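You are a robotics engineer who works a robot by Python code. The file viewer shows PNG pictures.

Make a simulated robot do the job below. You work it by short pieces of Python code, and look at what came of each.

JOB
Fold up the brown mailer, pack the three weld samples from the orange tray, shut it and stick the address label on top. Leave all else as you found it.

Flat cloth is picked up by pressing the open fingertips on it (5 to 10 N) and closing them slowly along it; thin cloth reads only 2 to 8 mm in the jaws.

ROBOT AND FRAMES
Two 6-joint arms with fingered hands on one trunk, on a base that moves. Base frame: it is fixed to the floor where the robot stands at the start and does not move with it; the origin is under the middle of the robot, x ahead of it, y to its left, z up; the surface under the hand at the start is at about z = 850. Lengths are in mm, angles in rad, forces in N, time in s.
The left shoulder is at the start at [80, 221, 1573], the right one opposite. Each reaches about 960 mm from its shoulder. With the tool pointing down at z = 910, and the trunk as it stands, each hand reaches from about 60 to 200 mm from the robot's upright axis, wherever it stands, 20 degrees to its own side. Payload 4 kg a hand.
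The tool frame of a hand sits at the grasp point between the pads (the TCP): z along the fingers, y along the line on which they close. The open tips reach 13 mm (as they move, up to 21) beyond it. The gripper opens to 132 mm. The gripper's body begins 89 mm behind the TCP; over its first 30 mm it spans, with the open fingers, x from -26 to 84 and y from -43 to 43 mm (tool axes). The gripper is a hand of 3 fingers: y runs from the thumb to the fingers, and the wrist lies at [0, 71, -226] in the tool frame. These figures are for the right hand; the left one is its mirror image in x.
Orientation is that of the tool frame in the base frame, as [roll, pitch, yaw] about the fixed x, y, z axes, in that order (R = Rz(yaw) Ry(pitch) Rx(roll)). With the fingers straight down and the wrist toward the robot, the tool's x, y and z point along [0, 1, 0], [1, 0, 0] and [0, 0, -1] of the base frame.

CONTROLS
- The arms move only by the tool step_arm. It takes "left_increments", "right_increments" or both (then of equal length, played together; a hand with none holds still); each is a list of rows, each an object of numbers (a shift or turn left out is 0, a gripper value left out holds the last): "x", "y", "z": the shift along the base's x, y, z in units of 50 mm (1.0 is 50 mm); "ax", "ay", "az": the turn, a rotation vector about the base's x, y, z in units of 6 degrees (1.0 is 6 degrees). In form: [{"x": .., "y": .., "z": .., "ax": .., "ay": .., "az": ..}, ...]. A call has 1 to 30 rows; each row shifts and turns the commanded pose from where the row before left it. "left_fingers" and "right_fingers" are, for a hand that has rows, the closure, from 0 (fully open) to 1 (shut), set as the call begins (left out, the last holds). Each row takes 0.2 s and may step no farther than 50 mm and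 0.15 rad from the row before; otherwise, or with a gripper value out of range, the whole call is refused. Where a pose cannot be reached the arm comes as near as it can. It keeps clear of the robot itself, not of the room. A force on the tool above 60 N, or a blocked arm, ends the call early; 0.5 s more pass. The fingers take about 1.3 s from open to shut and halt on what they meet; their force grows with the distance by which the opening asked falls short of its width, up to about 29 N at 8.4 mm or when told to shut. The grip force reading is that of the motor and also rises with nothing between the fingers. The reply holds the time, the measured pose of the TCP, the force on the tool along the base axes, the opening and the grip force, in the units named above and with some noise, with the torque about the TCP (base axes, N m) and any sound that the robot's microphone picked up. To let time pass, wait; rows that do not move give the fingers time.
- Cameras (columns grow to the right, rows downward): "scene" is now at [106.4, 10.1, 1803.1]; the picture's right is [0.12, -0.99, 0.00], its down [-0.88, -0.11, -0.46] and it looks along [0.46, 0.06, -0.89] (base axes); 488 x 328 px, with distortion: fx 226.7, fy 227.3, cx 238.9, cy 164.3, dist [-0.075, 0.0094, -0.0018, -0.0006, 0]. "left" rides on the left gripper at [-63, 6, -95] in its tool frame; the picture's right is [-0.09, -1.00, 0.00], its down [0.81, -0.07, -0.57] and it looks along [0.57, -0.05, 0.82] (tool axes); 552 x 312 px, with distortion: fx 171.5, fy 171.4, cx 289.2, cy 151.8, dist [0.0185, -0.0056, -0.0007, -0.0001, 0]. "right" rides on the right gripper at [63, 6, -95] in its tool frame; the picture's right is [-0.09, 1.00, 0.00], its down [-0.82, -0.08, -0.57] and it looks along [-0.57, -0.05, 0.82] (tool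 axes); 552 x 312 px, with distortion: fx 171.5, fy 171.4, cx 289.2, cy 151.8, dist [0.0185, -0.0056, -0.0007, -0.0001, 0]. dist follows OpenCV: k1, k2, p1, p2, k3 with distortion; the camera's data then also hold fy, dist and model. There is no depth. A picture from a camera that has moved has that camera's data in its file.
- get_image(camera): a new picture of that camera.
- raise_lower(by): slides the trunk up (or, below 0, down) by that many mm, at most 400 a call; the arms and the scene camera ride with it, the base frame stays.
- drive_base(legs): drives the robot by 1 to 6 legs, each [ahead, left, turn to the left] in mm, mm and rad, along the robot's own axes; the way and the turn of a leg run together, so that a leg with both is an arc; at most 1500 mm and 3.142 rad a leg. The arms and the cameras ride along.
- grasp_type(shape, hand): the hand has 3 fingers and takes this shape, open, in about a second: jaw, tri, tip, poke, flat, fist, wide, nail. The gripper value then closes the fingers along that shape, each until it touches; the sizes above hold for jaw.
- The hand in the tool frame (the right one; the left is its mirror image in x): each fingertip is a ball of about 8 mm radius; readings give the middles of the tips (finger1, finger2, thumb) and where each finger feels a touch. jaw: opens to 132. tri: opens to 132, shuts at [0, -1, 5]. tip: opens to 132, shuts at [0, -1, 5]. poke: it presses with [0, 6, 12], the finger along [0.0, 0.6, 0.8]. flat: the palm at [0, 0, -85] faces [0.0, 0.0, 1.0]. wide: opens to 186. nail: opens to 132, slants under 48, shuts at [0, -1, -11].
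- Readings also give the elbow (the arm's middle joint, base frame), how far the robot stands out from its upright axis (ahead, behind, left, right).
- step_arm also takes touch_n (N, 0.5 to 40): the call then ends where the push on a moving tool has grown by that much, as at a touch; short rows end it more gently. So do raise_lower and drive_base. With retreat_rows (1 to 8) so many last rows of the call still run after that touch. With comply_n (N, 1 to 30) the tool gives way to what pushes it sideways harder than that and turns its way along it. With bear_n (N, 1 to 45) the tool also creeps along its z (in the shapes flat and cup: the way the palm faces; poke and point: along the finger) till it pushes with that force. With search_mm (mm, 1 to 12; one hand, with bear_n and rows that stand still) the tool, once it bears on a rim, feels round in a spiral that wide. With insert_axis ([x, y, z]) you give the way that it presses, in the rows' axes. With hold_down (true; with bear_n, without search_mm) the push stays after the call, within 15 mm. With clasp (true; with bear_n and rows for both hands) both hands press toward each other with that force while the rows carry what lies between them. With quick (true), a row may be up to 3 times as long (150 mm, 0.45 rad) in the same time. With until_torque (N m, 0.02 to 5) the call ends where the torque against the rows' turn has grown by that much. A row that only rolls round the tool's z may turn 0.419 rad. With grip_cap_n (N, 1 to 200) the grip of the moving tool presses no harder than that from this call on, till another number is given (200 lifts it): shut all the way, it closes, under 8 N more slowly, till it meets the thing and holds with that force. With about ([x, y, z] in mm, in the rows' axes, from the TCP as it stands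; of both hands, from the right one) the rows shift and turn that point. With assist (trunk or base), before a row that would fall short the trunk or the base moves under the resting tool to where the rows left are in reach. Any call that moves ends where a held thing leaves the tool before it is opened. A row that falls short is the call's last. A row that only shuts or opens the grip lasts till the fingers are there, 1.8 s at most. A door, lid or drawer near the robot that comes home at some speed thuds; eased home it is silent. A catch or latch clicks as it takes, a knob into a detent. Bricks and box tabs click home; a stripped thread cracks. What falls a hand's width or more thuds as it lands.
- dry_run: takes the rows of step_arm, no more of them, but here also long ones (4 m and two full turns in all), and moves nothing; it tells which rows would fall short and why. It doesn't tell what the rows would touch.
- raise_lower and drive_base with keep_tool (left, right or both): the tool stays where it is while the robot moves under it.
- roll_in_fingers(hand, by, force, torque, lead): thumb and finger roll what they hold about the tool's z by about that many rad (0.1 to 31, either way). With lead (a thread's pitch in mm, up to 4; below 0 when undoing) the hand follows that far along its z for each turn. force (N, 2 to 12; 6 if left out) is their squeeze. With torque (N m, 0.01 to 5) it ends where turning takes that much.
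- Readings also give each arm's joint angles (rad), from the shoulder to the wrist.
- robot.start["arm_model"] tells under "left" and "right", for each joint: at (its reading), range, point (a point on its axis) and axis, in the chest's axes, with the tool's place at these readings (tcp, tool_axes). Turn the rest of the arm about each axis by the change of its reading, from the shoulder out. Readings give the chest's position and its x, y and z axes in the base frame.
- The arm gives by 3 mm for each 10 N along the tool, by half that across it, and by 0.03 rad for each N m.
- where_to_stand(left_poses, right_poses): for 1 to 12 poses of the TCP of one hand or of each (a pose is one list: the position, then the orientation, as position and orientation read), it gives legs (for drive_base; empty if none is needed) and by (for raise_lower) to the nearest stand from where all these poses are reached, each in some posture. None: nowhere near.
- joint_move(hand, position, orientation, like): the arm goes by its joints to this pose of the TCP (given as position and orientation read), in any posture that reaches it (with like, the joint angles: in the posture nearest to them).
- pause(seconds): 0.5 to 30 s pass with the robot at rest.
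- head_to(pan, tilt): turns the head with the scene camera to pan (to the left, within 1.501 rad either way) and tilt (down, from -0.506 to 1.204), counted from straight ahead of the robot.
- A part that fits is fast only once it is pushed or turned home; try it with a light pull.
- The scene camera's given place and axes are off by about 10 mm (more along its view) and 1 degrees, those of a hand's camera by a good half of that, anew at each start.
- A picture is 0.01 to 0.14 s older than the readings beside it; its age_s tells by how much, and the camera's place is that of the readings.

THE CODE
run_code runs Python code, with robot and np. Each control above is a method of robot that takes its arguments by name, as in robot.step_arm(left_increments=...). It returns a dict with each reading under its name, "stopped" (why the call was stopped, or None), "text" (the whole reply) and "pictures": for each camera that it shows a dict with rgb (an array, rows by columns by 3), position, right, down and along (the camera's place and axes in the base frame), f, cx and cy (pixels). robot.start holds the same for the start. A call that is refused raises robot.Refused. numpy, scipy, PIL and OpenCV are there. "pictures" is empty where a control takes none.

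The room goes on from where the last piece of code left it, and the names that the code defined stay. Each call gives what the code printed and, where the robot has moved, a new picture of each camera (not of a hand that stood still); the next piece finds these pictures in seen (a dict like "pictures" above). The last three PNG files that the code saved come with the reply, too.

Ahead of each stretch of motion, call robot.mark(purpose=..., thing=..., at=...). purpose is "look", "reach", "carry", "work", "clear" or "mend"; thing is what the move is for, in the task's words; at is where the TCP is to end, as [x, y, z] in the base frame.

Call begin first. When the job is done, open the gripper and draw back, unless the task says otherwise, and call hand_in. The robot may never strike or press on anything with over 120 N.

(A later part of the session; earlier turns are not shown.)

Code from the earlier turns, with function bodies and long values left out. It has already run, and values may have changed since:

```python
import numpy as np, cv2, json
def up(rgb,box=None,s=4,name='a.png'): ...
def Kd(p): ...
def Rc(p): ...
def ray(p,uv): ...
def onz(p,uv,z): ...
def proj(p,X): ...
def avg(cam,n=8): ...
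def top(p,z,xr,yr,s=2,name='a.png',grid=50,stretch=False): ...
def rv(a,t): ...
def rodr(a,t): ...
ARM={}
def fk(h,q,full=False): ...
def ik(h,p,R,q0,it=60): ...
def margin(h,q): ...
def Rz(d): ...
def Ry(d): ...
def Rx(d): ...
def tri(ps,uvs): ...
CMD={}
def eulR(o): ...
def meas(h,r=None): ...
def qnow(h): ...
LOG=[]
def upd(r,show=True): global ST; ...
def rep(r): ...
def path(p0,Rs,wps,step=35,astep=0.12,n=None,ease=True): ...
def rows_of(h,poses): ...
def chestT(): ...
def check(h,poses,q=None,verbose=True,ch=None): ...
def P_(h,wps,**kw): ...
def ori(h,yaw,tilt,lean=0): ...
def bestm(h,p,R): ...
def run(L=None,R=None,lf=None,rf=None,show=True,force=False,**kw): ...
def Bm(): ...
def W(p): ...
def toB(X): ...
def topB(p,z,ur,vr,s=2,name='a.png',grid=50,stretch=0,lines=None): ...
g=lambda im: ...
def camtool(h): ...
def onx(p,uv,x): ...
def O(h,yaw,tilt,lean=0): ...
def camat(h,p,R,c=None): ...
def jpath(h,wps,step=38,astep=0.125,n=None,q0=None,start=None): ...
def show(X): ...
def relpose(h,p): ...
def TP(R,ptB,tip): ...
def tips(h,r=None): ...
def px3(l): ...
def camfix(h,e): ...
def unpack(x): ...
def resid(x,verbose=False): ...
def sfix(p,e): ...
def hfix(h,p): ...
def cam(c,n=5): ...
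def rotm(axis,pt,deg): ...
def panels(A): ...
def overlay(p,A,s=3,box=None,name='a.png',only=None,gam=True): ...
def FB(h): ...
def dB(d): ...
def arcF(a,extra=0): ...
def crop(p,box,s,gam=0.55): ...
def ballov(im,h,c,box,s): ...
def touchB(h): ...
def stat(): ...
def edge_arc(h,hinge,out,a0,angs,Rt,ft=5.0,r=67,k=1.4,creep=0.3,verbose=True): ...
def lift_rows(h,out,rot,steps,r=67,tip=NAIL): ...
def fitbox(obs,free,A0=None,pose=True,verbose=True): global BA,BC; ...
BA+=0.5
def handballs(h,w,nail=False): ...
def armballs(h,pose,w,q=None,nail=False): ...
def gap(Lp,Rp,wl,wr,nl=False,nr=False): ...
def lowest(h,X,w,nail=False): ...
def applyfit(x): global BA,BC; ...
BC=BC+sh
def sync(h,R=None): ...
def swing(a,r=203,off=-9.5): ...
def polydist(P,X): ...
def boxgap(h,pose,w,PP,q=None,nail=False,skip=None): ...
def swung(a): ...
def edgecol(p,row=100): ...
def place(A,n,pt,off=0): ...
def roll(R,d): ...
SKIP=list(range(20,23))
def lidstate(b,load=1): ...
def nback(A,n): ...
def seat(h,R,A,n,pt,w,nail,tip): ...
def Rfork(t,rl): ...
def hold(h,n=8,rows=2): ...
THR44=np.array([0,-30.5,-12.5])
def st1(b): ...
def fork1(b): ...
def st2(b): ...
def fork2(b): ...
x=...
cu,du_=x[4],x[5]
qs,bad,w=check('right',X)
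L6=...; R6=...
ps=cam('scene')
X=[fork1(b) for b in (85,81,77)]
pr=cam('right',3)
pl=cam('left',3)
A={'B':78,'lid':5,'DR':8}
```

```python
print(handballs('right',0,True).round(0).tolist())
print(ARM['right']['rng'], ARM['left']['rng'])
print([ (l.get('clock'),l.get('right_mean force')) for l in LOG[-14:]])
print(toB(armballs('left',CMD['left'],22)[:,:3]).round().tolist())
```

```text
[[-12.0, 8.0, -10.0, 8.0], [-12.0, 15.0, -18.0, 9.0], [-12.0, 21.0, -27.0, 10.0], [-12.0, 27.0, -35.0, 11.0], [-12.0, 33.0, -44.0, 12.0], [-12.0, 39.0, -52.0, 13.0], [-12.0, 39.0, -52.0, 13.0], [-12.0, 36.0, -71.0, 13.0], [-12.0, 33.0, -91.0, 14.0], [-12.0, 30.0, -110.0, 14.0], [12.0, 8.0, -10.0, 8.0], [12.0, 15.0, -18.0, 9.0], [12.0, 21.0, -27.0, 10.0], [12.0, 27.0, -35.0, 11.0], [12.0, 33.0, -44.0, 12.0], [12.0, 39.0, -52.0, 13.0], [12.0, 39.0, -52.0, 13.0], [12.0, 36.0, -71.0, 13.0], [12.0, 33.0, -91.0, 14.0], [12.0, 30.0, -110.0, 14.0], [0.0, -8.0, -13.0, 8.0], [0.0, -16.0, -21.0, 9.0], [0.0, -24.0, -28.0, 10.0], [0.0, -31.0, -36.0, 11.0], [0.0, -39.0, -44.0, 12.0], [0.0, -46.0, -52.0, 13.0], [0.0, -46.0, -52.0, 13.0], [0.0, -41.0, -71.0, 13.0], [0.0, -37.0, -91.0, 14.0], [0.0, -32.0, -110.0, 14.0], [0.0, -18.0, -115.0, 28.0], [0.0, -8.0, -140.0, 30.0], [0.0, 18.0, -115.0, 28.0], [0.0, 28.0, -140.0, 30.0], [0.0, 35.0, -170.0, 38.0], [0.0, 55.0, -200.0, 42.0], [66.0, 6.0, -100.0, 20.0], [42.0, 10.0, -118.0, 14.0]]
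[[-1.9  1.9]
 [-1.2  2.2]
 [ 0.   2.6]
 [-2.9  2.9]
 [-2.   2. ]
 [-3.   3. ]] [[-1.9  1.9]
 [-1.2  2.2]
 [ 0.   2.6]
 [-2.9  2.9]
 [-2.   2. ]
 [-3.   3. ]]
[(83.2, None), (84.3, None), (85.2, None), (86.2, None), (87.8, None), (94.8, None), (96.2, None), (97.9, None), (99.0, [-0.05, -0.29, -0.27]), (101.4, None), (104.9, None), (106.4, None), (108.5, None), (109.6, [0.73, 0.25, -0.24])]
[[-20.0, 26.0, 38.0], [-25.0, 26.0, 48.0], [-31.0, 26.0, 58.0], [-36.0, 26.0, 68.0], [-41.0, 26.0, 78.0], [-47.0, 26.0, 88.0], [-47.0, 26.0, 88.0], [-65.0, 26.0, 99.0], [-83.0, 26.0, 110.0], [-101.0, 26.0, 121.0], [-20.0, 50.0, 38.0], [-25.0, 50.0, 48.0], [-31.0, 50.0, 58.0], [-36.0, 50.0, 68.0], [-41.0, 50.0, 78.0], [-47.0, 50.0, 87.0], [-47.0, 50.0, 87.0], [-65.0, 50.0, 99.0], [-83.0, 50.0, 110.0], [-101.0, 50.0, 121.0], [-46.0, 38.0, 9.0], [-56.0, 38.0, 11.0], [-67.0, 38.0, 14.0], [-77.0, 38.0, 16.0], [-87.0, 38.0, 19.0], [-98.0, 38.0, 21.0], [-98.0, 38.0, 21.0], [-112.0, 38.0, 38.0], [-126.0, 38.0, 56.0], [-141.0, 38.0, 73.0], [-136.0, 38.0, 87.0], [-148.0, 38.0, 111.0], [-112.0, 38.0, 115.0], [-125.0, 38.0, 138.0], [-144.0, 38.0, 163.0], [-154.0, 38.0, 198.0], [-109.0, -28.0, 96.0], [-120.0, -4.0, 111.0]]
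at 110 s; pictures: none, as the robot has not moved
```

```python
def st3(b): return dict(B=b,lid=min(3,125-b),DR=3,BR=0)
TIPN=np.array([0,0,-10.])
res3={}
for b in (66,90,115,135,155):
    A=st3(b); PP=panels(A); out=[]
    for yaw in (90,100,110,120,130):
        for tilt in (35,45,55,65):
            for ro in (-40,-20,0,20):
                R=roll(O('right',yaw,tilt),ro)
                pose,i,side,d=seat('right',R,A,'B',(74+48,-97),0,True,TIPN)
                q,e=None,None
                qs,bad,w=check('right',path(*CMD['right'],[pose],step=80,astep=.35),verbose=False)
                if bad and bad[-1][0]==len(qs)-1: continue
                gp=boxgap('right',pose,0,{k:PP[k] for k in ('BR','DR','lid','tuck')},qs[-1],True)
                lo=lowest('right',[pose],0,True)[0]
                out.append((min(min(gp.values()),lo),yaw,tilt,ro,i,int(d),gp,lo,round(margin('right',qs[-1]).min(),2)))
    out.sort(key=lambda x:-x[0]); res3[b]=out
    print(b)
    for o in out[:8]: print('  ',o)
```

```text
66
   (-8, 90, 65, -40, 14, 45, {'BR': -8, 'DR': -5, 'lid': 4, 'tuck': 112}, 0, np.float64(0.29))
   (-9, 100, 55, -40, 14, 45, {'BR': -4, 'DR': -9, 'lid': 1, 'tuck': 93}, 8, np.float64(0.31))
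   (-10, 90, 55, -40, 14, 45, {'BR': -8, 'DR': -10, 'lid': -2, 'tuck': 96}, 8, np.float64(0.61))
   (-10, 110, 45, -40, 14, 45, {'BR': -2, 'DR': -10, 'lid': -2, 'tuck': 64}, 15, np.float64(0.3))
   (-11, 110, 45, -20, 14, 43, {'BR': 4, 'DR': -11, 'lid': -4, 'tuck': 45}, 13, np.float64(0.19))
   (-12, 90, 55, 0, 13, 35, {'BR': 6, 'DR': -12, 'lid': -7, 'tuck': 76}, 4, np.float64(0.45))
   (-13, 90, 55, -20, 14, 45, {'BR': 2, 'DR': -13, 'lid': -4, 'tuck': 82}, 2, np.float64(0.56))
   (-16, 100, 45, -40, 14, 45, {'BR': -5, 'DR': -16, 'lid': -3, 'tuck': 68}, 15, np.float64(0.56))
90
   (2, 130, 45, 0, 10, 23, {'BR': 6, 'DR': 2, 'lid': 2, 'tuck': 54}, 33, np.float64(0.21))
   (1, 100, 65, 0, 11, 22, {'BR': 5, 'DR': 1, 'lid': 1, 'tuck': 103}, 12, np.float64(0.29))
   (1, 110, 55, 0, 10, 22, {'BR': 6, 'DR': 1, 'lid': 1, 'tuck': 84}, 22, np.float64(0.41))
   (1, 120, 45, 0, 11, 23, {'BR': 7, 'DR': 1, 'lid': 1, 'tuck': 52}, 33, np.float64(0.55))
   (1, 120, 55, -20, 12, 25, {'BR': 2, 'DR': 1, 'lid': 2, 'tuck': 90}, 24, np.float64(0.18))
   (0, 90, 55, 0, 11, 22, {'BR': 8, 'DR': 0, 'lid': 0, 'tuck': 77}, 22, np.float64(0.65))
   (0, 90, 65, 0, 11, 22, {'BR': 5, 'DR': 0, 'lid': 0, 'tuck': 101}, 12, np.float64(0.68))
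   (0, 100, 55, 0, 11, 22, {'BR': 8, 'DR': 0, 'lid': 0, 'tuck': 83}, 22, np.float64(0.68))
115
   (4, 110, 65, -20, 10, 21, {'BR': 5, 'DR': 5, 'lid': 4, 'tuck': 112}, 18, np.float64(0.57))
   (4, 110, 65, 0, 10, 18, {'BR': 9, 'DR': 6, 'lid': 4, 'tuck': 113}, 15, np.float64(0.33))
   (4, 120, 35, 0, 10, 20, {'BR': 9, 'DR': 6, 'lid': 4, 'tuck': 65}, 41, np.float64(0.58))
   (4, 120, 35, 20, 10, 18, {'BR': 11, 'DR': 8, 'lid': 4, 'tuck': 68}, 41, np.float64(0.43))
   (4, 120, 45, -20, 10, 21, {'BR': 6, 'DR': 4, 'lid': 4, 'tuck': 88}, 39, np.float64(0.63))
   (4, 120, 45, 0, 10, 19, {'BR': 8, 'DR': 6, 'lid': 4, 'tuck': 85}, 36, np.float64(0.6))
   (4, 120, 55, -20, 10, 20, {'BR': 5, 'DR': 4, 'lid': 4, 'tuck': 107}, 28, np.float64(0.53))
   (4, 130, 35, 0, 10, 20, {'BR': 7, 'DR': 5, 'lid': 4, 'tuck': 64}, 41, np.float64(0.62))
135
   (5, 110, 45, -40, 10, 20, {'BR': 5, 'DR': 5, 'lid': 5, 'tuck': 101}, 37, np.float64(0.45))
   (5, 110, 55, -40, 10, 20, {'BR': 5, 'DR': 5, 'lid': 5, 'tuck': 107}, 31, np.float64(0.35))
   (4, 100, 35, -40, 10, 20, {'BR': 6, 'DR': 4, 'lid': 4, 'tuck': 74}, 39, np.float64(0.75))
   (4, 100, 45, -40, 10, 20, {'BR': 6, 'DR': 4, 'lid': 4, 'tuck': 95}, 37, np.float64(0.65))
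   (4, 110, 35, -40, 10, 19, {'BR': 4, 'DR': 4, 'lid': 4, 'tuck': 82}, 38, np.float64(0.54))
   (4, 110, 45, -20, 10, 18, {'BR': 7, 'DR': 6, 'lid': 4, 'tuck': 97}, 33, np.float64(0.72))
   (4, 110, 65, -40, 10, 20, {'BR': 4, 'DR': 6, 'lid': 5, 'tuck': 113}, 21, np.float64(0.23))
   (4, 120, 35, -20, 10, 18, {'BR': 6, 'DR': 6, 'lid': 4, 'tuck': 82}, 36, np.float64(0.72))
155
   (4, 110, 35, -40, 10, 16, {'BR': 5, 'DR': 4, 'lid': 4, 'tuck': 86}, 25, np.float64(0.54))
   (4, 110, 45, -40, 10, 16, {'BR': 5, 'DR': 4, 'lid': 4, 'tuck': 95}, 24, np.float64(0.44))
   (3, 90, 55, -40, 10, 17, {'BR': 8, 'DR': 4, 'lid': 3, 'tuck': 91}, 18, np.float64(0.72))
   (3, 90, 65, -40, 10, 17, {'BR': 3, 'DR': 4, 'lid': 3, 'tuck': 96}, 9, np.float64(0.57))
   (3, 100, 35, -40, 10, 16, {'BR': 6, 'DR': 4, 'lid': 3, 'tuck': 76}, 25, np.float64(0.75))
   (3, 100, 45, -40, 10, 16, {'BR': 6, 'DR': 4, 'lid': 3, 'tuck': 91}, 24, np.float64(0.64))
   (3, 100, 55, -40, 10, 16, {'BR': 6, 'DR': 4, 'lid': 3, 'tuck': 96}, 18, np.float64(0.52))
   (3, 100, 65, -40, 10, 17, {'BR': 7, 'DR': 5, 'lid': 3, 'tuck': 101}, 9, np.float64(0.39))
at 110 s; pictures: none, as the robot has not moved
```

```python
def R3(b): return roll(O('right',np.interp(b,[66,100,155],[100,108,105]),np.interp(b,[66,100,155],[58,55,50])),np.interp(b,[66,100,155],[-15,-5,-35]))
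def push3(b,r=48,v=-97):
    A=st3(b); pose,i,side,d=seat('right',R3(b),A,'B',(74+r,v),0,True,TIPN); return pose
P3={b:push3(b) for b in range(88,162,6)}
for b,pose in P3.items(): print(b,toB(pose[0]).round(),boxgap('right',pose,0,{k:v for k,v in panels(st3(b)).items() if k in('B','BR','DR','lid')},None,True),lowest('right',[pose],0,True))
f66=fork1(67)
X1=P_('right',[(f66[0]+dB([0,-22,0]),f66[1]),(f66[0]+dB([4,-82,0]),roll(O('right',90,58),-32))],step=28)
for x in X1: print(toB(x[0]).round(),boxgap('right',x,44,{k:v for k,v in panels(dict(B=67,lid=3,DR=3)).items() if k in('B','BR','DR','lid')},None,True))
w1=(W([150,-178,72]),R3(66)); w2=(W([152,-112,56]),R3(66))
X2=path(*X1[-1],[w1,w2],step=35)
for x in X2: print(toB(x[0]).round(),boxgap('right',x,10,{k:v for k,v in panels(dict(B=67,lid=3,DR=3)).items() if k in('B','BR','DR','lid')},None,True),lowest('right',[x],0,True))
X3=path(*w2,[P3[b] for b in P3],step=14)
check('right',X1+X2+X3); print(gap(None,X1+X2+X3,22,0,False,True))
```

```text
88 [ 98. -89.  43.] {'B': 1, 'lid': 0, 'BR': 5, 'DR': 0} [20]
94 [ 91. -89.  45.] {'B': 1, 'lid': 1, 'BR': 6, 'DR': 1} [23]
100 [ 85. -89.  46.] {'B': 1, 'lid': 2, 'BR': 7, 'DR': 4} [25]
106 [ 78. -89.  47.] {'B': 0, 'lid': 2, 'BR': 7, 'DR': 4} [27]
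112 [ 73. -89.  47.] {'B': 1, 'lid': 4, 'BR': 8, 'DR': 4} [28]
118 [ 67. -89.  47.] {'B': 1, 'lid': 4, 'BR': 8, 'DR': 4} [29]
124 [ 61. -89.  45.] {'B': 0, 'lid': 4, 'BR': 8, 'DR': 4} [28]
130 [ 55. -89.  44.] {'B': 1, 'lid': 4, 'BR': 8, 'DR': 5} [28]
136 [ 50. -89.  41.] {'B': 1, 'lid': 4, 'BR': 7, 'DR': 5} [27]
142 [ 45. -89.  38.] {'B': 0, 'lid': 3, 'BR': 7, 'DR': 5} [25]
148 [ 40. -90.  34.] {'B': 0, 'lid': 3, 'BR': 6, 'DR': 4} [23]
154 [ 36. -90.  30.] {'B': 1, 'lid': 3, 'BR': 6, 'DR': 4} [21]
160 [ 32. -90.  24.] {'B': 0, 'lid': 2, 'BR': 6, 'DR': 3} [15]
[  91. -121.  106.] {'B': 36, 'lid': 32, 'BR': 26, 'DR': -8}
[  96. -141.  105.] {'B': 52, 'lid': 39, 'BR': 28, 'DR': 8}
[  97. -163.  105.] {'B': 72, 'lid': 53, 'BR': 37, 'DR': 24}
[  98. -185.  105.] {'B': 89, 'lid': 70, 'BR': 46, 'DR': 24}
[ 118. -182.   92.] {'B': 77, 'lid': 68, 'BR': 45, 'DR': 13} [72]
[ 138. -180.   80.] {'B': 73, 'lid': 71, 'BR': 41, 'DR': 22} [57]
[ 150. -167.   69.] {'B': 64, 'lid': 64, 'BR': 39, 'DR': 17} [46]
[ 151. -139.   63.] {'B': 42, 'lid': 41, 'BR': 33, 'DR': 0} [39]
[ 152. -112.   56.] {'B': 29, 'lid': 21, 'BR': 30, 'DR': 1} [32]
right n 19 min margin 0.00 bad [(6, np.float64(5.7)), (7, np.float64(80.0)), (8, np.float64(10.7)), (9, np.float64(3.3)), (11, np.float64(1032.0)), (12, np.float64(1029.0)), (13, np.float64(1027.8)), (14, np.float64(1013.4)), (15, np.float64(988.8)), (16, np.float64(962.4)), (17, np.float64(944.8)), (18, np.float64(952.1))] q [0.26, 2.16, 0.03, 0.99, -1.53, -3.0]
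[175, 193, 200, 206, 210, 230, 242, 220, 201, 188, 175, 163, 150, 141, 134, 127, 122, 114, 109]
at 110 s; pictures: none, as the robot has not moved
```

```python
def R3(b): return roll(O('right',np.interp(b,[66,100,155],[86,104,105]),np.interp(b,[66,100,155],[58,55,50])),np.interp(b,[66,100,155],[-15,-5,-35]))
P3={b:push3(b) for b in range(94,162,6)}
w1=(W([146,-176,72]),R3(66)); w2=(W([150,-112,54]),R3(66))
X2=path(*X1[-1],[w1,w2],step=35)
for x in X2: print(toB(x[0]).round(),boxgap('right',x,10,{k:v for k,v in panels(dict(B=67,lid=3,DR=3)).items() if k in('B','BR','DR','lid')},None,True),lowest('right',[x],0,True))
X3=path(*w2,[(W([118,-94,46]),R3(80))]+[P3[b] for b in P3 if b<=154],step=13)
qs,_,_=check('right',X1+X2+X3); print(np.round([margin('right',q).min() for q in qs],2)); print(gap(None,X1+X2+X3,22,0,False,True)); show(X3)
print(lowest('right',X3,0,True))
```

```text
[ 114. -182.   94.] {'B': 76, 'lid': 68, 'BR': 44, 'DR': 12} [73]
[ 130. -179.   83.] {'B': 69, 'lid': 68, 'BR': 38, 'DR': 17} [60]
[ 146. -176.   72.] {'B': 66, 'lid': 67, 'BR': 38, 'DR': 17} [48]
[ 148. -144.   63.] {'B': 39, 'lid': 40, 'BR': 29, 'DR': -8} [39]
[ 150. -112.   54.] {'B': 25, 'lid': 15, 'BR': 27, 'DR': -7} [30]
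right n 19 min margin 0.59 bad [] q [-0.0, 0.24, 1.17, 0.38, -1.14, -2.41]
[0.8 0.8 0.7 0.7 0.7 0.8 0.7 0.7 0.7 0.7 0.7 0.7 0.7 0.7 0.7 0.7 0.8 0.7
 0.6]
[175, 193, 200, 206, 205, 208, 214, 202, 192, 184, 172, 160, 151, 141, 135, 129, 123, 118, 111]
[139, -106, 51] | [128, -100, 49] | [117, -94, 46] | [104, -91, 45] | [92, -89, 45] | [79, -89, 47] | [67, -89, 47] | [56, -89, 44] | [45, -89, 38] | [36, -90, 30]
[28, 26, 23, 23, 23, 27, 29, 28, 25, 21]
at 110 s; pictures: none, as the robot has not moved
```

```python
def R3(b): return roll(O('right',np.interp(b,[66,100,155],[86,104,105]),np.interp(b,[66,100,155],[58,55,50])),np.interp(b,[66,100,155],[-4,-5,-35]))
P3={b:push3(b) for b in range(94,162,6)}
w1=(W([158,-184,66]),R3(66)); w2=(W([158,-112,48]),R3(66))
X2=path(*X1[-1],[w1,w2],step=35,astep=.11)
for x in X2: print(toB(x[0]).round(),boxgap('right',x,10,{k:v for k,v in panels(dict(B=67,lid=3,DR=3)).items() if k in('B','BR','DR','lid')},None,True),lowest('right',[x],0,True))
X3=path(*w2,[(W([120,-94,45]),R3(80))]+[P3[b] for b in P3 if b<=154],step=13)
qs,_,_=check('right',X1+X2+X3); print(np.round([margin('right',q).min() for q in qs],2)); show(X3)
print(lowest('right',X3,0,True))
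```

```text
[ 111. -185.   97.] {'B': 80, 'lid': 71, 'BR': 46, 'DR': 14} [76]
[ 123. -185.   89.] {'B': 76, 'lid': 72, 'BR': 44, 'DR': 18} [66]
[ 135. -184.   81.] {'B': 74, 'lid': 74, 'BR': 42, 'DR': 23} [57]
[ 147. -184.   73.] {'B': 75, 'lid': 75, 'BR': 45, 'DR': 25} [48]
[ 158. -179.   65.] {'B': 74, 'lid': 75, 'BR': 47, 'DR': 27} [40]
[ 158. -146.   56.] {'B': 48, 'lid': 48, 'BR': 39, 'DR': 9} [32]
[ 158. -112.   48.] {'B': 35, 'lid': 22, 'BR': 34, 'DR': 6} [23]
right n 22 min margin 0.32 bad [] q [-0.0, 0.24, 1.17, 0.38, -1.14, -2.41]
[0.8 0.8 0.7 0.7 0.7 0.7 0.7 0.6 0.4 0.4 0.3 0.5 0.5 0.6 0.7 0.7 0.7 0.7
 0.7 0.8 0.7 0.6]
[147, -107, 47] | [136, -101, 46] | [125, -96, 45] | [113, -93, 45] | [101, -91, 45] | [89, -89, 45] | [77, -89, 47] | [66, -89, 46] | [55, -89, 43] | [44, -89, 37] | [36, -90, 30]
[23, 22, 22, 22, 22, 24, 27, 29, 28, 25, 21]
at 110 s; pictures: none, as the robot has not moved
```

```python
robot.mark(purpose='reach',thing='back wall of the mailer, from behind',at=w2[0].tolist())
r=run(R=X1,show=False); print(r['stopped'])
r=run(R=X2,rf=1.0); stat()
pr=cam('right',3); pl=cam('left',3)
A={'B':67,'lid':3,'DR':3}
overlay(pl,A,name='b.png'); overlay(pr,A,name='c.png')
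```

```text
None
t=113.1 stop=None
 l p=[412.9, 181.8, 879.6] F=[0.6, 3.5, 14.0] T=[0.04, 0.11, -0.03] w=21.9 g=0.0
 r p=[656.6, 143.0, 898.3] F=[0.7, -2.0, -0.4] T=[-0.01, -0.02, -0.06] w=0.1 g=6.8
  left_still pressing with: 16
  left_touch: [None, None, [1.3, -26.7, 7.4]]
  right_touch: [None, [-13.9, 4.4, -7.4], None]
  right joints allow a turn about the tool's z of: [0.0, -1.047]
   right off [ 1.7 -0.   0.4] rot [-0.6 -0.  -0.2]
left tips [[-17.9, 28.8, 41.6], [-17.9, 52.9, 40.4], [-44.1, 40.1, 12.1]] F_B [ 2.2  2.8 14. ] touch [None, None, [-45.3, 41.6, 4.4]]
right tips [[146.6, -119.4, 58.6], [171.1, -121.4, 58.2], [159.5, -126.9, 48.2]] F_B [-0.4 -2.1 -0.4] touch [None, [172.8, -117.2, 56.8], None]
at 113 s; pictures: scene, right, b.png, c.png
```

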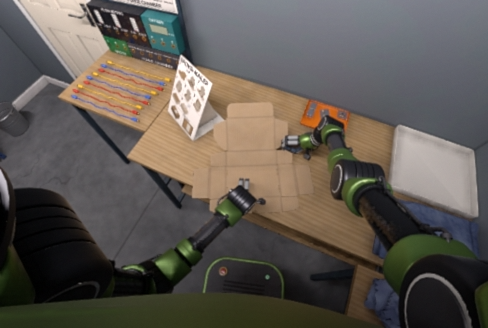

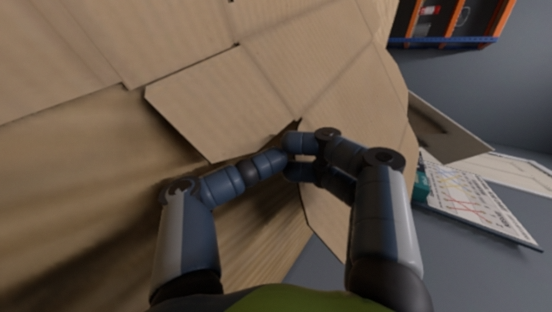

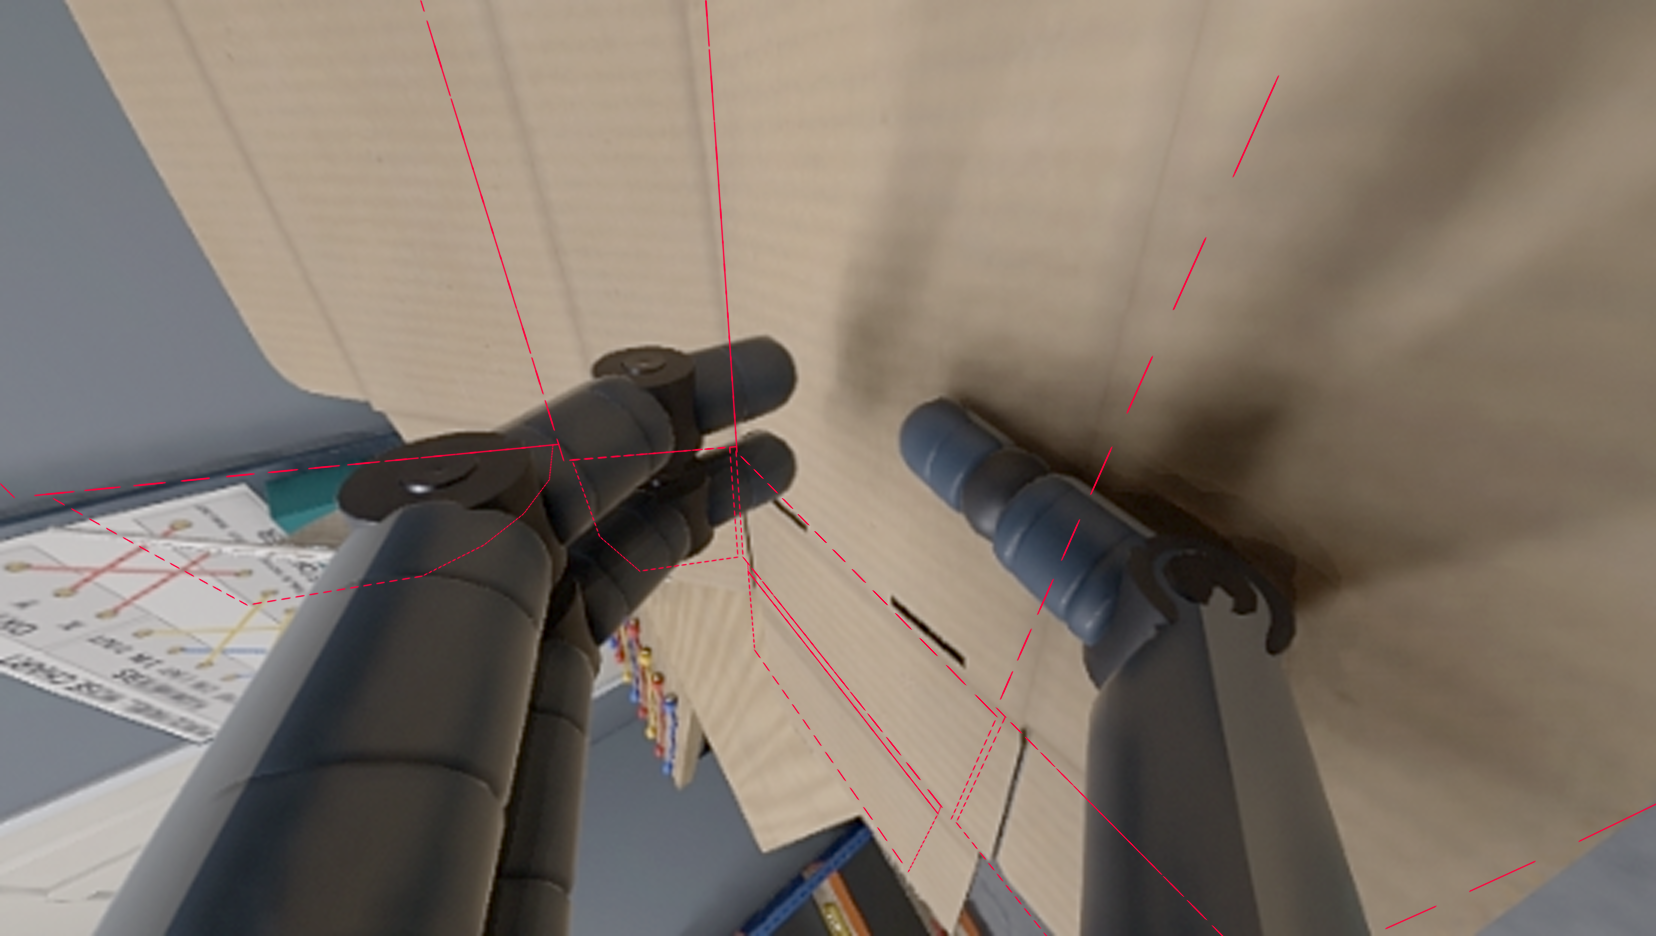

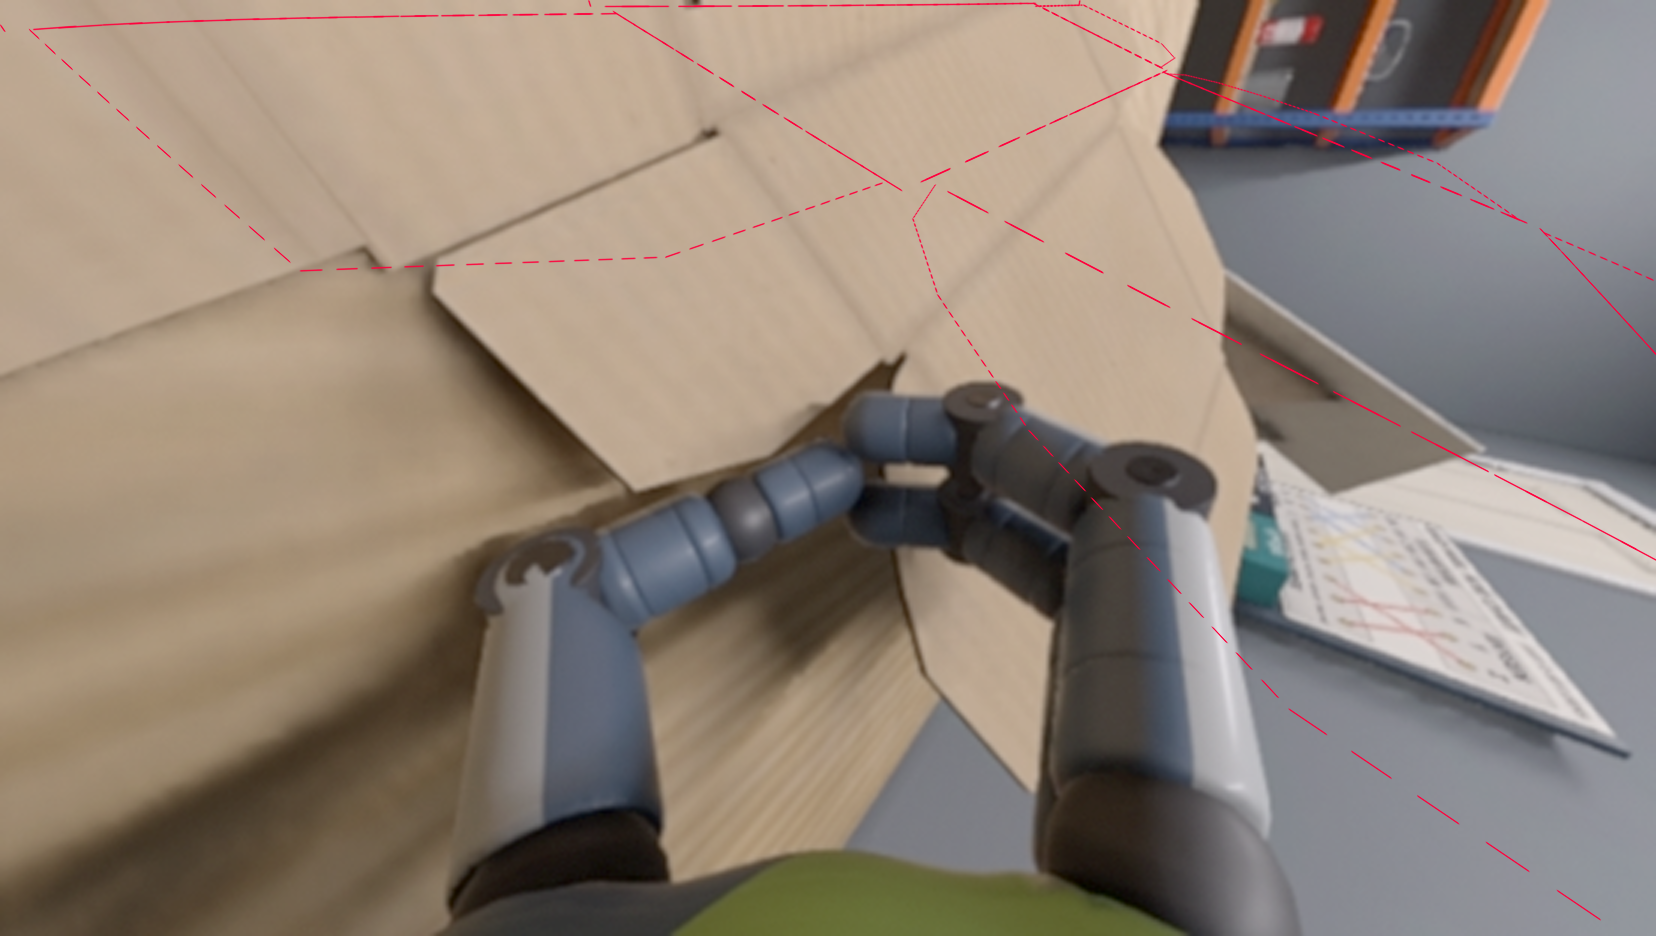

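```python
ps=cam('scene')
overlay(ps,None,s=6,box=(170,80,360,240),name='a.png')
overlay(pl,None,name='b.png'); overlay(pr,None,name='c.png')
for l in LOG[-22:]:
    try:
        print(l.get('clock'),'tipsR',tips('right',l)[2].round(),'FR',np.round(np.array(l['right_contact_force'])@Bm(),1),l.get('right_mean force'),'T',l['right_ft_torque'],'FL',np.round(np.array(l['left_contact_force'])@Bm(),1),l.get('right_touch'))
    except Exception as e: print(e)
```

```text
75.4 tipsR [104.  50.  10.] FR [-2.  -1.1 13.6] None T [-0.43, -0.08, -0.09] FL [ 0.1  0.4 -1.3] [None, [-14.8, 79.5, 10.3], [-1.3, -76.1, 11.1]]
77.9 tipsR [105.  49.  10.] FR [-0.6  0.1 13.2] None T [-0.47, -0.11, -0.1] FL [-1.  -0.2 -0.7] [None, [-15.4, 79.8, 10.7], [-0.4, -75.0, 10.9]]
79.1 tipsR [104.  48.  10.] FR [-1.1 -0.2 14.2] None T [-0.56, -0.13, -0.13] FL [-0.2 -0.6 -0.3] [None, [-15.4, 79.5, 10.3], [-0.6, -75.2, 10.6]]
80.1 tipsR [104.  49.  11.] FR [-1.9  0.6 14.4] None T [-0.56, -0.1, -0.15] FL [-1.   0.1 -0.8] [None, [-14.9, 79.3, 10.5], [-0.7, -75.4, 11.1]]
81.1 tipsR [104.  48.  11.] FR [-1.8 -0.  14.8] None T [-0.53, -0.16, -0.06] FL [0.8 0.4 0.4] [None, [-15.0, 78.9, 10.8], [-0.6, -75.0, 11.2]]
82.1 tipsR [105.  47.  10.] FR [-0.8 -0.6 13.9] None T [-0.48, -0.12, -0.09] FL [ 0.6  0.3 -0.2] [None, [-14.4, 80.4, 9.6], [-1.0, -75.6, 10.4]]
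83.2 tipsR [105.  47.  10.] FR [-2.9  0.  15.5] None T [-0.48, -0.08, -0.08] FL [ 0.1 -0.5 -0.5] [None, [-15.7, 79.7, 11.2], [-1.8, -74.7, 11.1]]
84.3 tipsR [105.  47.  10.] FR [-2.4 -1.5 14.6] None T [-0.5, -0.1, -0.05] FL [ 0.5  0.2 -0.2] [None, [-15.3, 78.0, 10.6], [-0.9, -75.2, 11.4]]
85.2 tipsR [105.  47.   9.] FR [-2.9 -0.5 14. ] None T [-0.47, -0.08, -0.07] FL [-0.4  0.2 -0.2] [None, [-14.3, 78.9, 11.2], [-1.4, -75.3, 12.4]]
86.2 tipsR [105.  47.  10.] FR [-2.  -1.4 14.5] None T [-0.49, -0.09, -0.1] FL [ 0.1  0.4 -0.4] [None, [-14.1, 78.4, 10.7], [-1.1, -75.9, 10.5]]
87.8 tipsR [93. 41. 50.] FR [ 0.4 -0.1 -0.2] None T [-0.02, 0.02, 0.01] FL [-0.4 -0.  -0.2] None
94.8 tipsR [ 161. -190.   81.] FR [ 1.  -0.5  0.5] None T [-0.01, 0.02, -0.01] FL [-0.6 -0.   0.6] None
96.2 tipsR [ 161. -191.   27.] FR [ 0.1 -0.3 -0.6] None T [0.01, 0.01, -0.04] FL [ 0.4  0.1 -0.1] None
97.9 tipsR [ 161. -190.   26.] FR [-0.2  0.2  0.5] None T [-0.01, 0.02, 0.0] FL [-0.8  1.2  6.3] None
99.0 tipsR [ 160. -190.   27.] FR [ 0.3  1.  -0.4] [-0.05, -0.29, -0.27] T [-0.01, -0.02, -0.01] FL [ 0.2  1.4 12.7] None
101.4 tipsR [ 171. -126.   19.] FR [ 0.3 -0.4 -0.2] None T [-0.01, 0.02, 0.01] FL [ 1.8  2.8 17.3] None
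104.9 tipsR [  29. -126.   89.] FR [ 2.  -0.3  1.3] None T [-0.02, -0.06, -0.01] FL [-0.5  0.2 15.3] [None, None, [5.7, -25.6, -12.3]]
106.4 tipsR [  15. -127.   76.] FR [ 3.1 -1.8  1.6] None T [0.1, -0.17, 0.08] FL [-0.7  1.2 15.3] [None, [-19.6, 26.3, -88.8], [5.4, -29.0, -10.7]]
108.5 tipsR [  74. -128.   97.] FR [0.9 0.  0.6] None T [-0.02, 0.0, 0.02] FL [-2.4  2.2 17.5] [None, None, [5.4, -25.1, -12.0]]
109.6 tipsR [  97. -127.   96.] FR [ 0.4 -0.1 -0.2] [0.73, 0.25, -0.24] T [-0.01, 0.04, 0.04] FL [-1.9  1.5 16.2] [None, None, [4.7, -23.5, -13.8]]
111.0 tipsR [ 114. -207.   90.] FR [-0.6 -0.6  0. ] None T [0.03, 0.02, 0.0] FL [-0.3  0.1 15.3] None
113.1 tipsR [ 160. -127.   48.] FR [-0.4 -2.1 -0.4] None T [-0.01, -0.02, -0.06] FL [ 2.2  2.8 14. ] [None, [-13.9, 4.4, -7.4], None]
at 113 s; pictures: a.png, b.png, c.png
```

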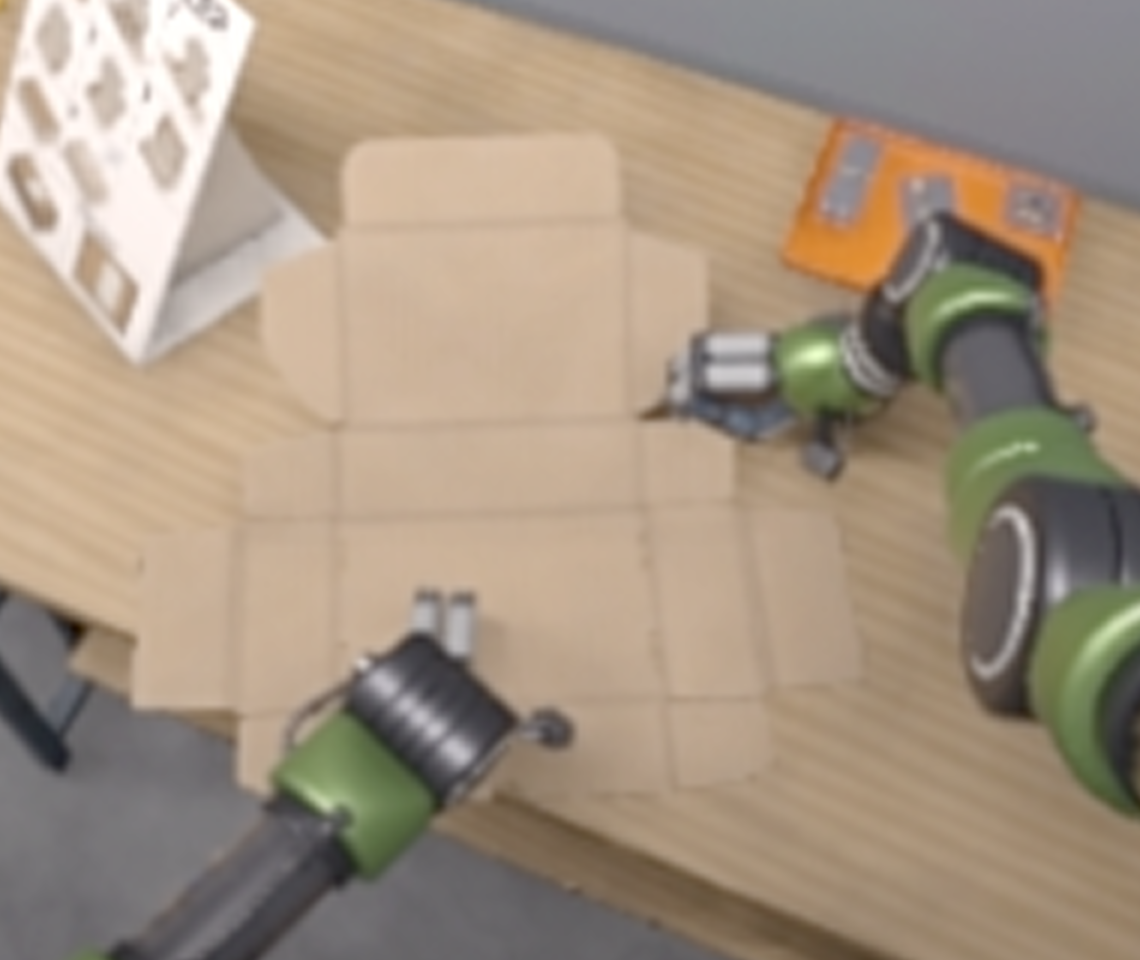

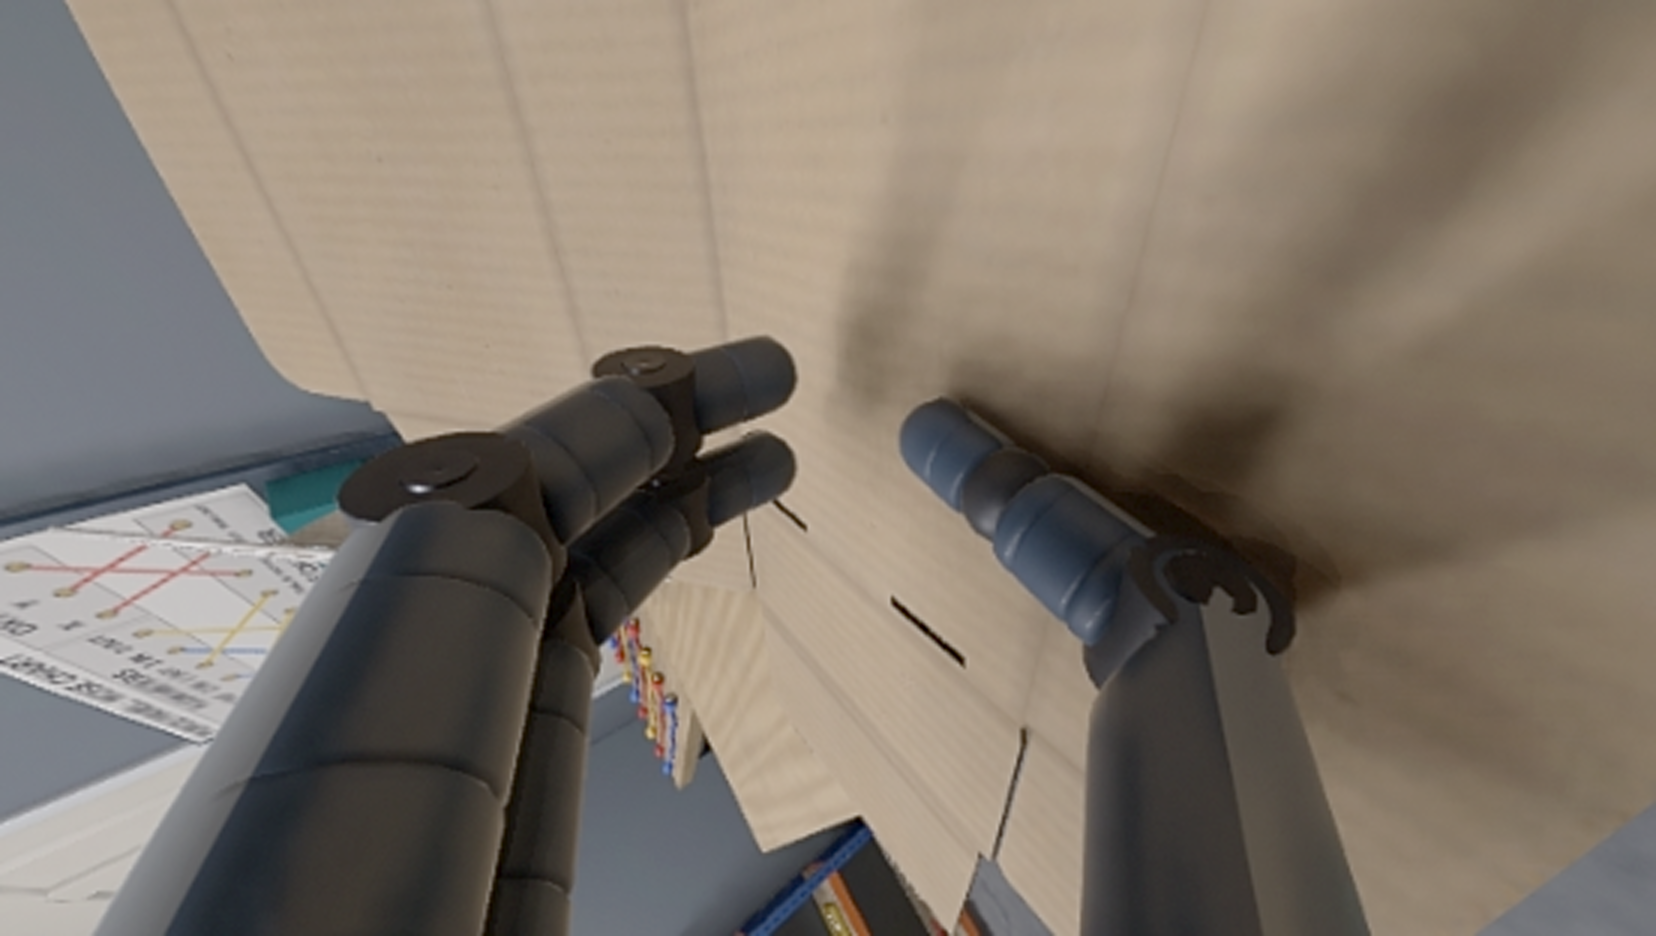

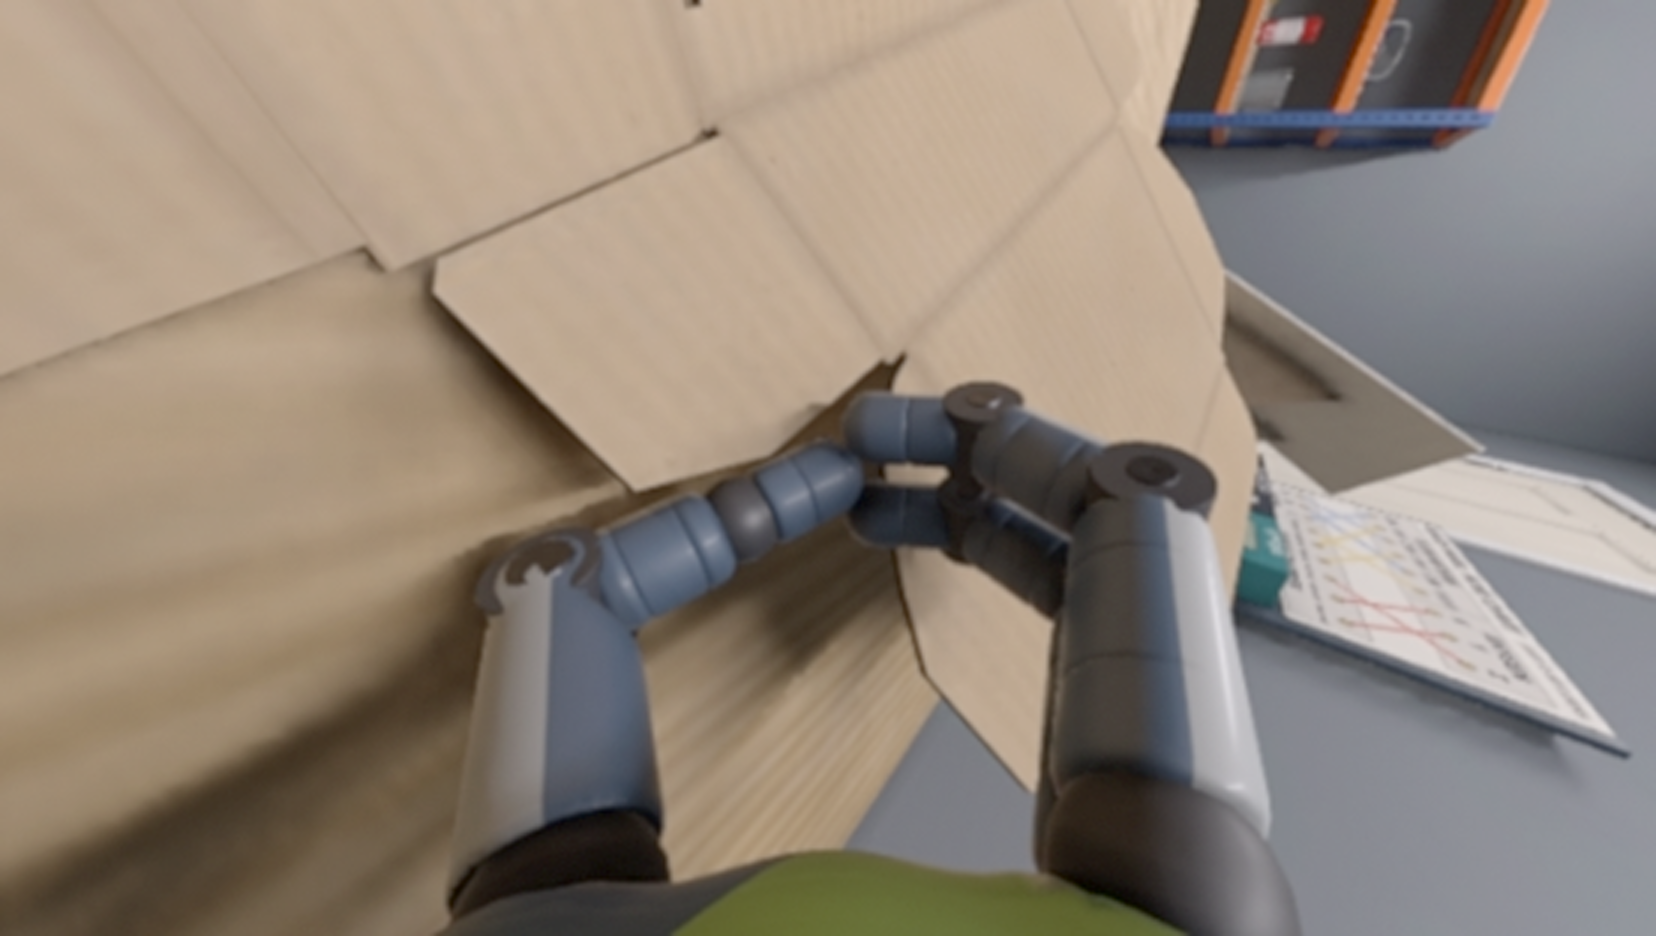

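```python
s6=lambda x,y:(x/2+510,y/2+240)
obs=[(ps,'base',(74,-115.5),s6(643,512)),(ps,'base',(74,115.5),s6(338,520)),(ps,'base',(-74,-115.5),s6(668,697)),
(ps,'SR2',(67.5,-256),s6(838,512)),(ps,'SR2',(-67.5,-256),s6(865,678)),(ps,'SL2',(67.5,256),s6(140,533)),(ps,'SL2',(-67.5,256),s6(132,708)),
(ps,'lid',(288,104.5),s6(338,234)),(ps,'lid',(288,-104.5),s6(626,222)),(ps,'lid',(142,104.5),s6(343,422)),(ps,'lid',(142,-104.5),s6(636,419)),
(pr,'base',(74,-114),(712,135)),(pr,'SR',(75,-183.5),(388,271)),(pr,'BR',(124,-182),(633,491)),(pr,'lid',(142,-104.5),(902,355)),(pr,'lid',(142,104.5),(1120,122)),
(pl,'base',(-75,114),(1023,732)),(pl,'base',(-24,109.3),(892,598)),(pl,'base',(-54,109.3),(964,662)),(pl,'base',(24,109.3),(806,528))]
x=fitbox(obs,['B','lid','BR'],dict(B=30,lid=0,BR=0))
```

```text
shift [7.2 5.8 7.6] {'B': 37.2, 'lid': -12.0, 'BR': 1.4} res [ 0.2 -0.6 -0.5 -0.1 -0.1 -0.2 -1.1 -0.5 -0.1  0.1  1.1  0.2  0.6 -0.2
  0.2 -0.2 -1.1  0.3  0.5  1.1 -1.2 -0.1 -2.9 -0.9  0.6  1.7 -0.2 -0.3
 -0.5 -2.7 -1.8 -1.  -0.8 -1.1 -0.9  1.3 -1.2  0.3 -0.2  0.7]
at 113 s; pictures: none, as the robot has not moved
```

```python
BC_old,BA_old=BC.copy(),BA
X=P_('right',[(CMD['right'][0]+dB([0,-26,0]),None)],step=14)
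applyfit(x); print(BC,BA)
robot.mark(purpose='mend',thing='dust flap of the mailer (come off its edge)',at=X[-1][0].tolist())
r=run(R=X+[X[-1]]*2); stat()
ps=cam('scene'); pl=cam('left'); pr=cam('right')
A={'B':37,'lid':-12,'DR':0}
overlay(pl,A,name='b.png'); overlay(pr,A,name='c.png')
```

```text
[465.7 171.8 849.9] 36.94034389352467
t=115.5 stop=None
 l p=[412.7, 181.7, 879.3] F=[0.5, 4.0, 15.5] T=[0.06, 0.16, -0.02] w=21.7 g=0.1
 r p=[668.7, 120.0, 897.1] F=[-0.7, -0.3, 0.7] T=[0.0, -0.01, -0.01] w=0.1 g=29.0
  left_mean force: [-0.09, 3.13, 16.83]
  left_still pressing with: 16
  left_touch: [None, None, [0.9, -26.8, 8.3]]
  right_mean force: [0.01, -0.01, -0.03]
  right joints allow a turn about the tool's z of: [0.0, -1.047]
   right off [ 1.1 -0.4 -0.8] rot [-0.6 -0.  -0.1]
left tips [[-22.1, 26.1, 41.3], [-18.9, 50.0, 40.1], [-46.5, 40.8, 11.8]] F_B [ 2.8  2.9 15.5] touch [None, None, [-46.9, 42.0, 3.5]]
right tips [[116.2, -170.1, 54.7], [140.8, -174.9, 55.5], [128.1, -176.1, 51.3]] F_B [-0.7  0.2  0.7] touch None
at 125 s; pictures: scene, right, b.png, c.png
```

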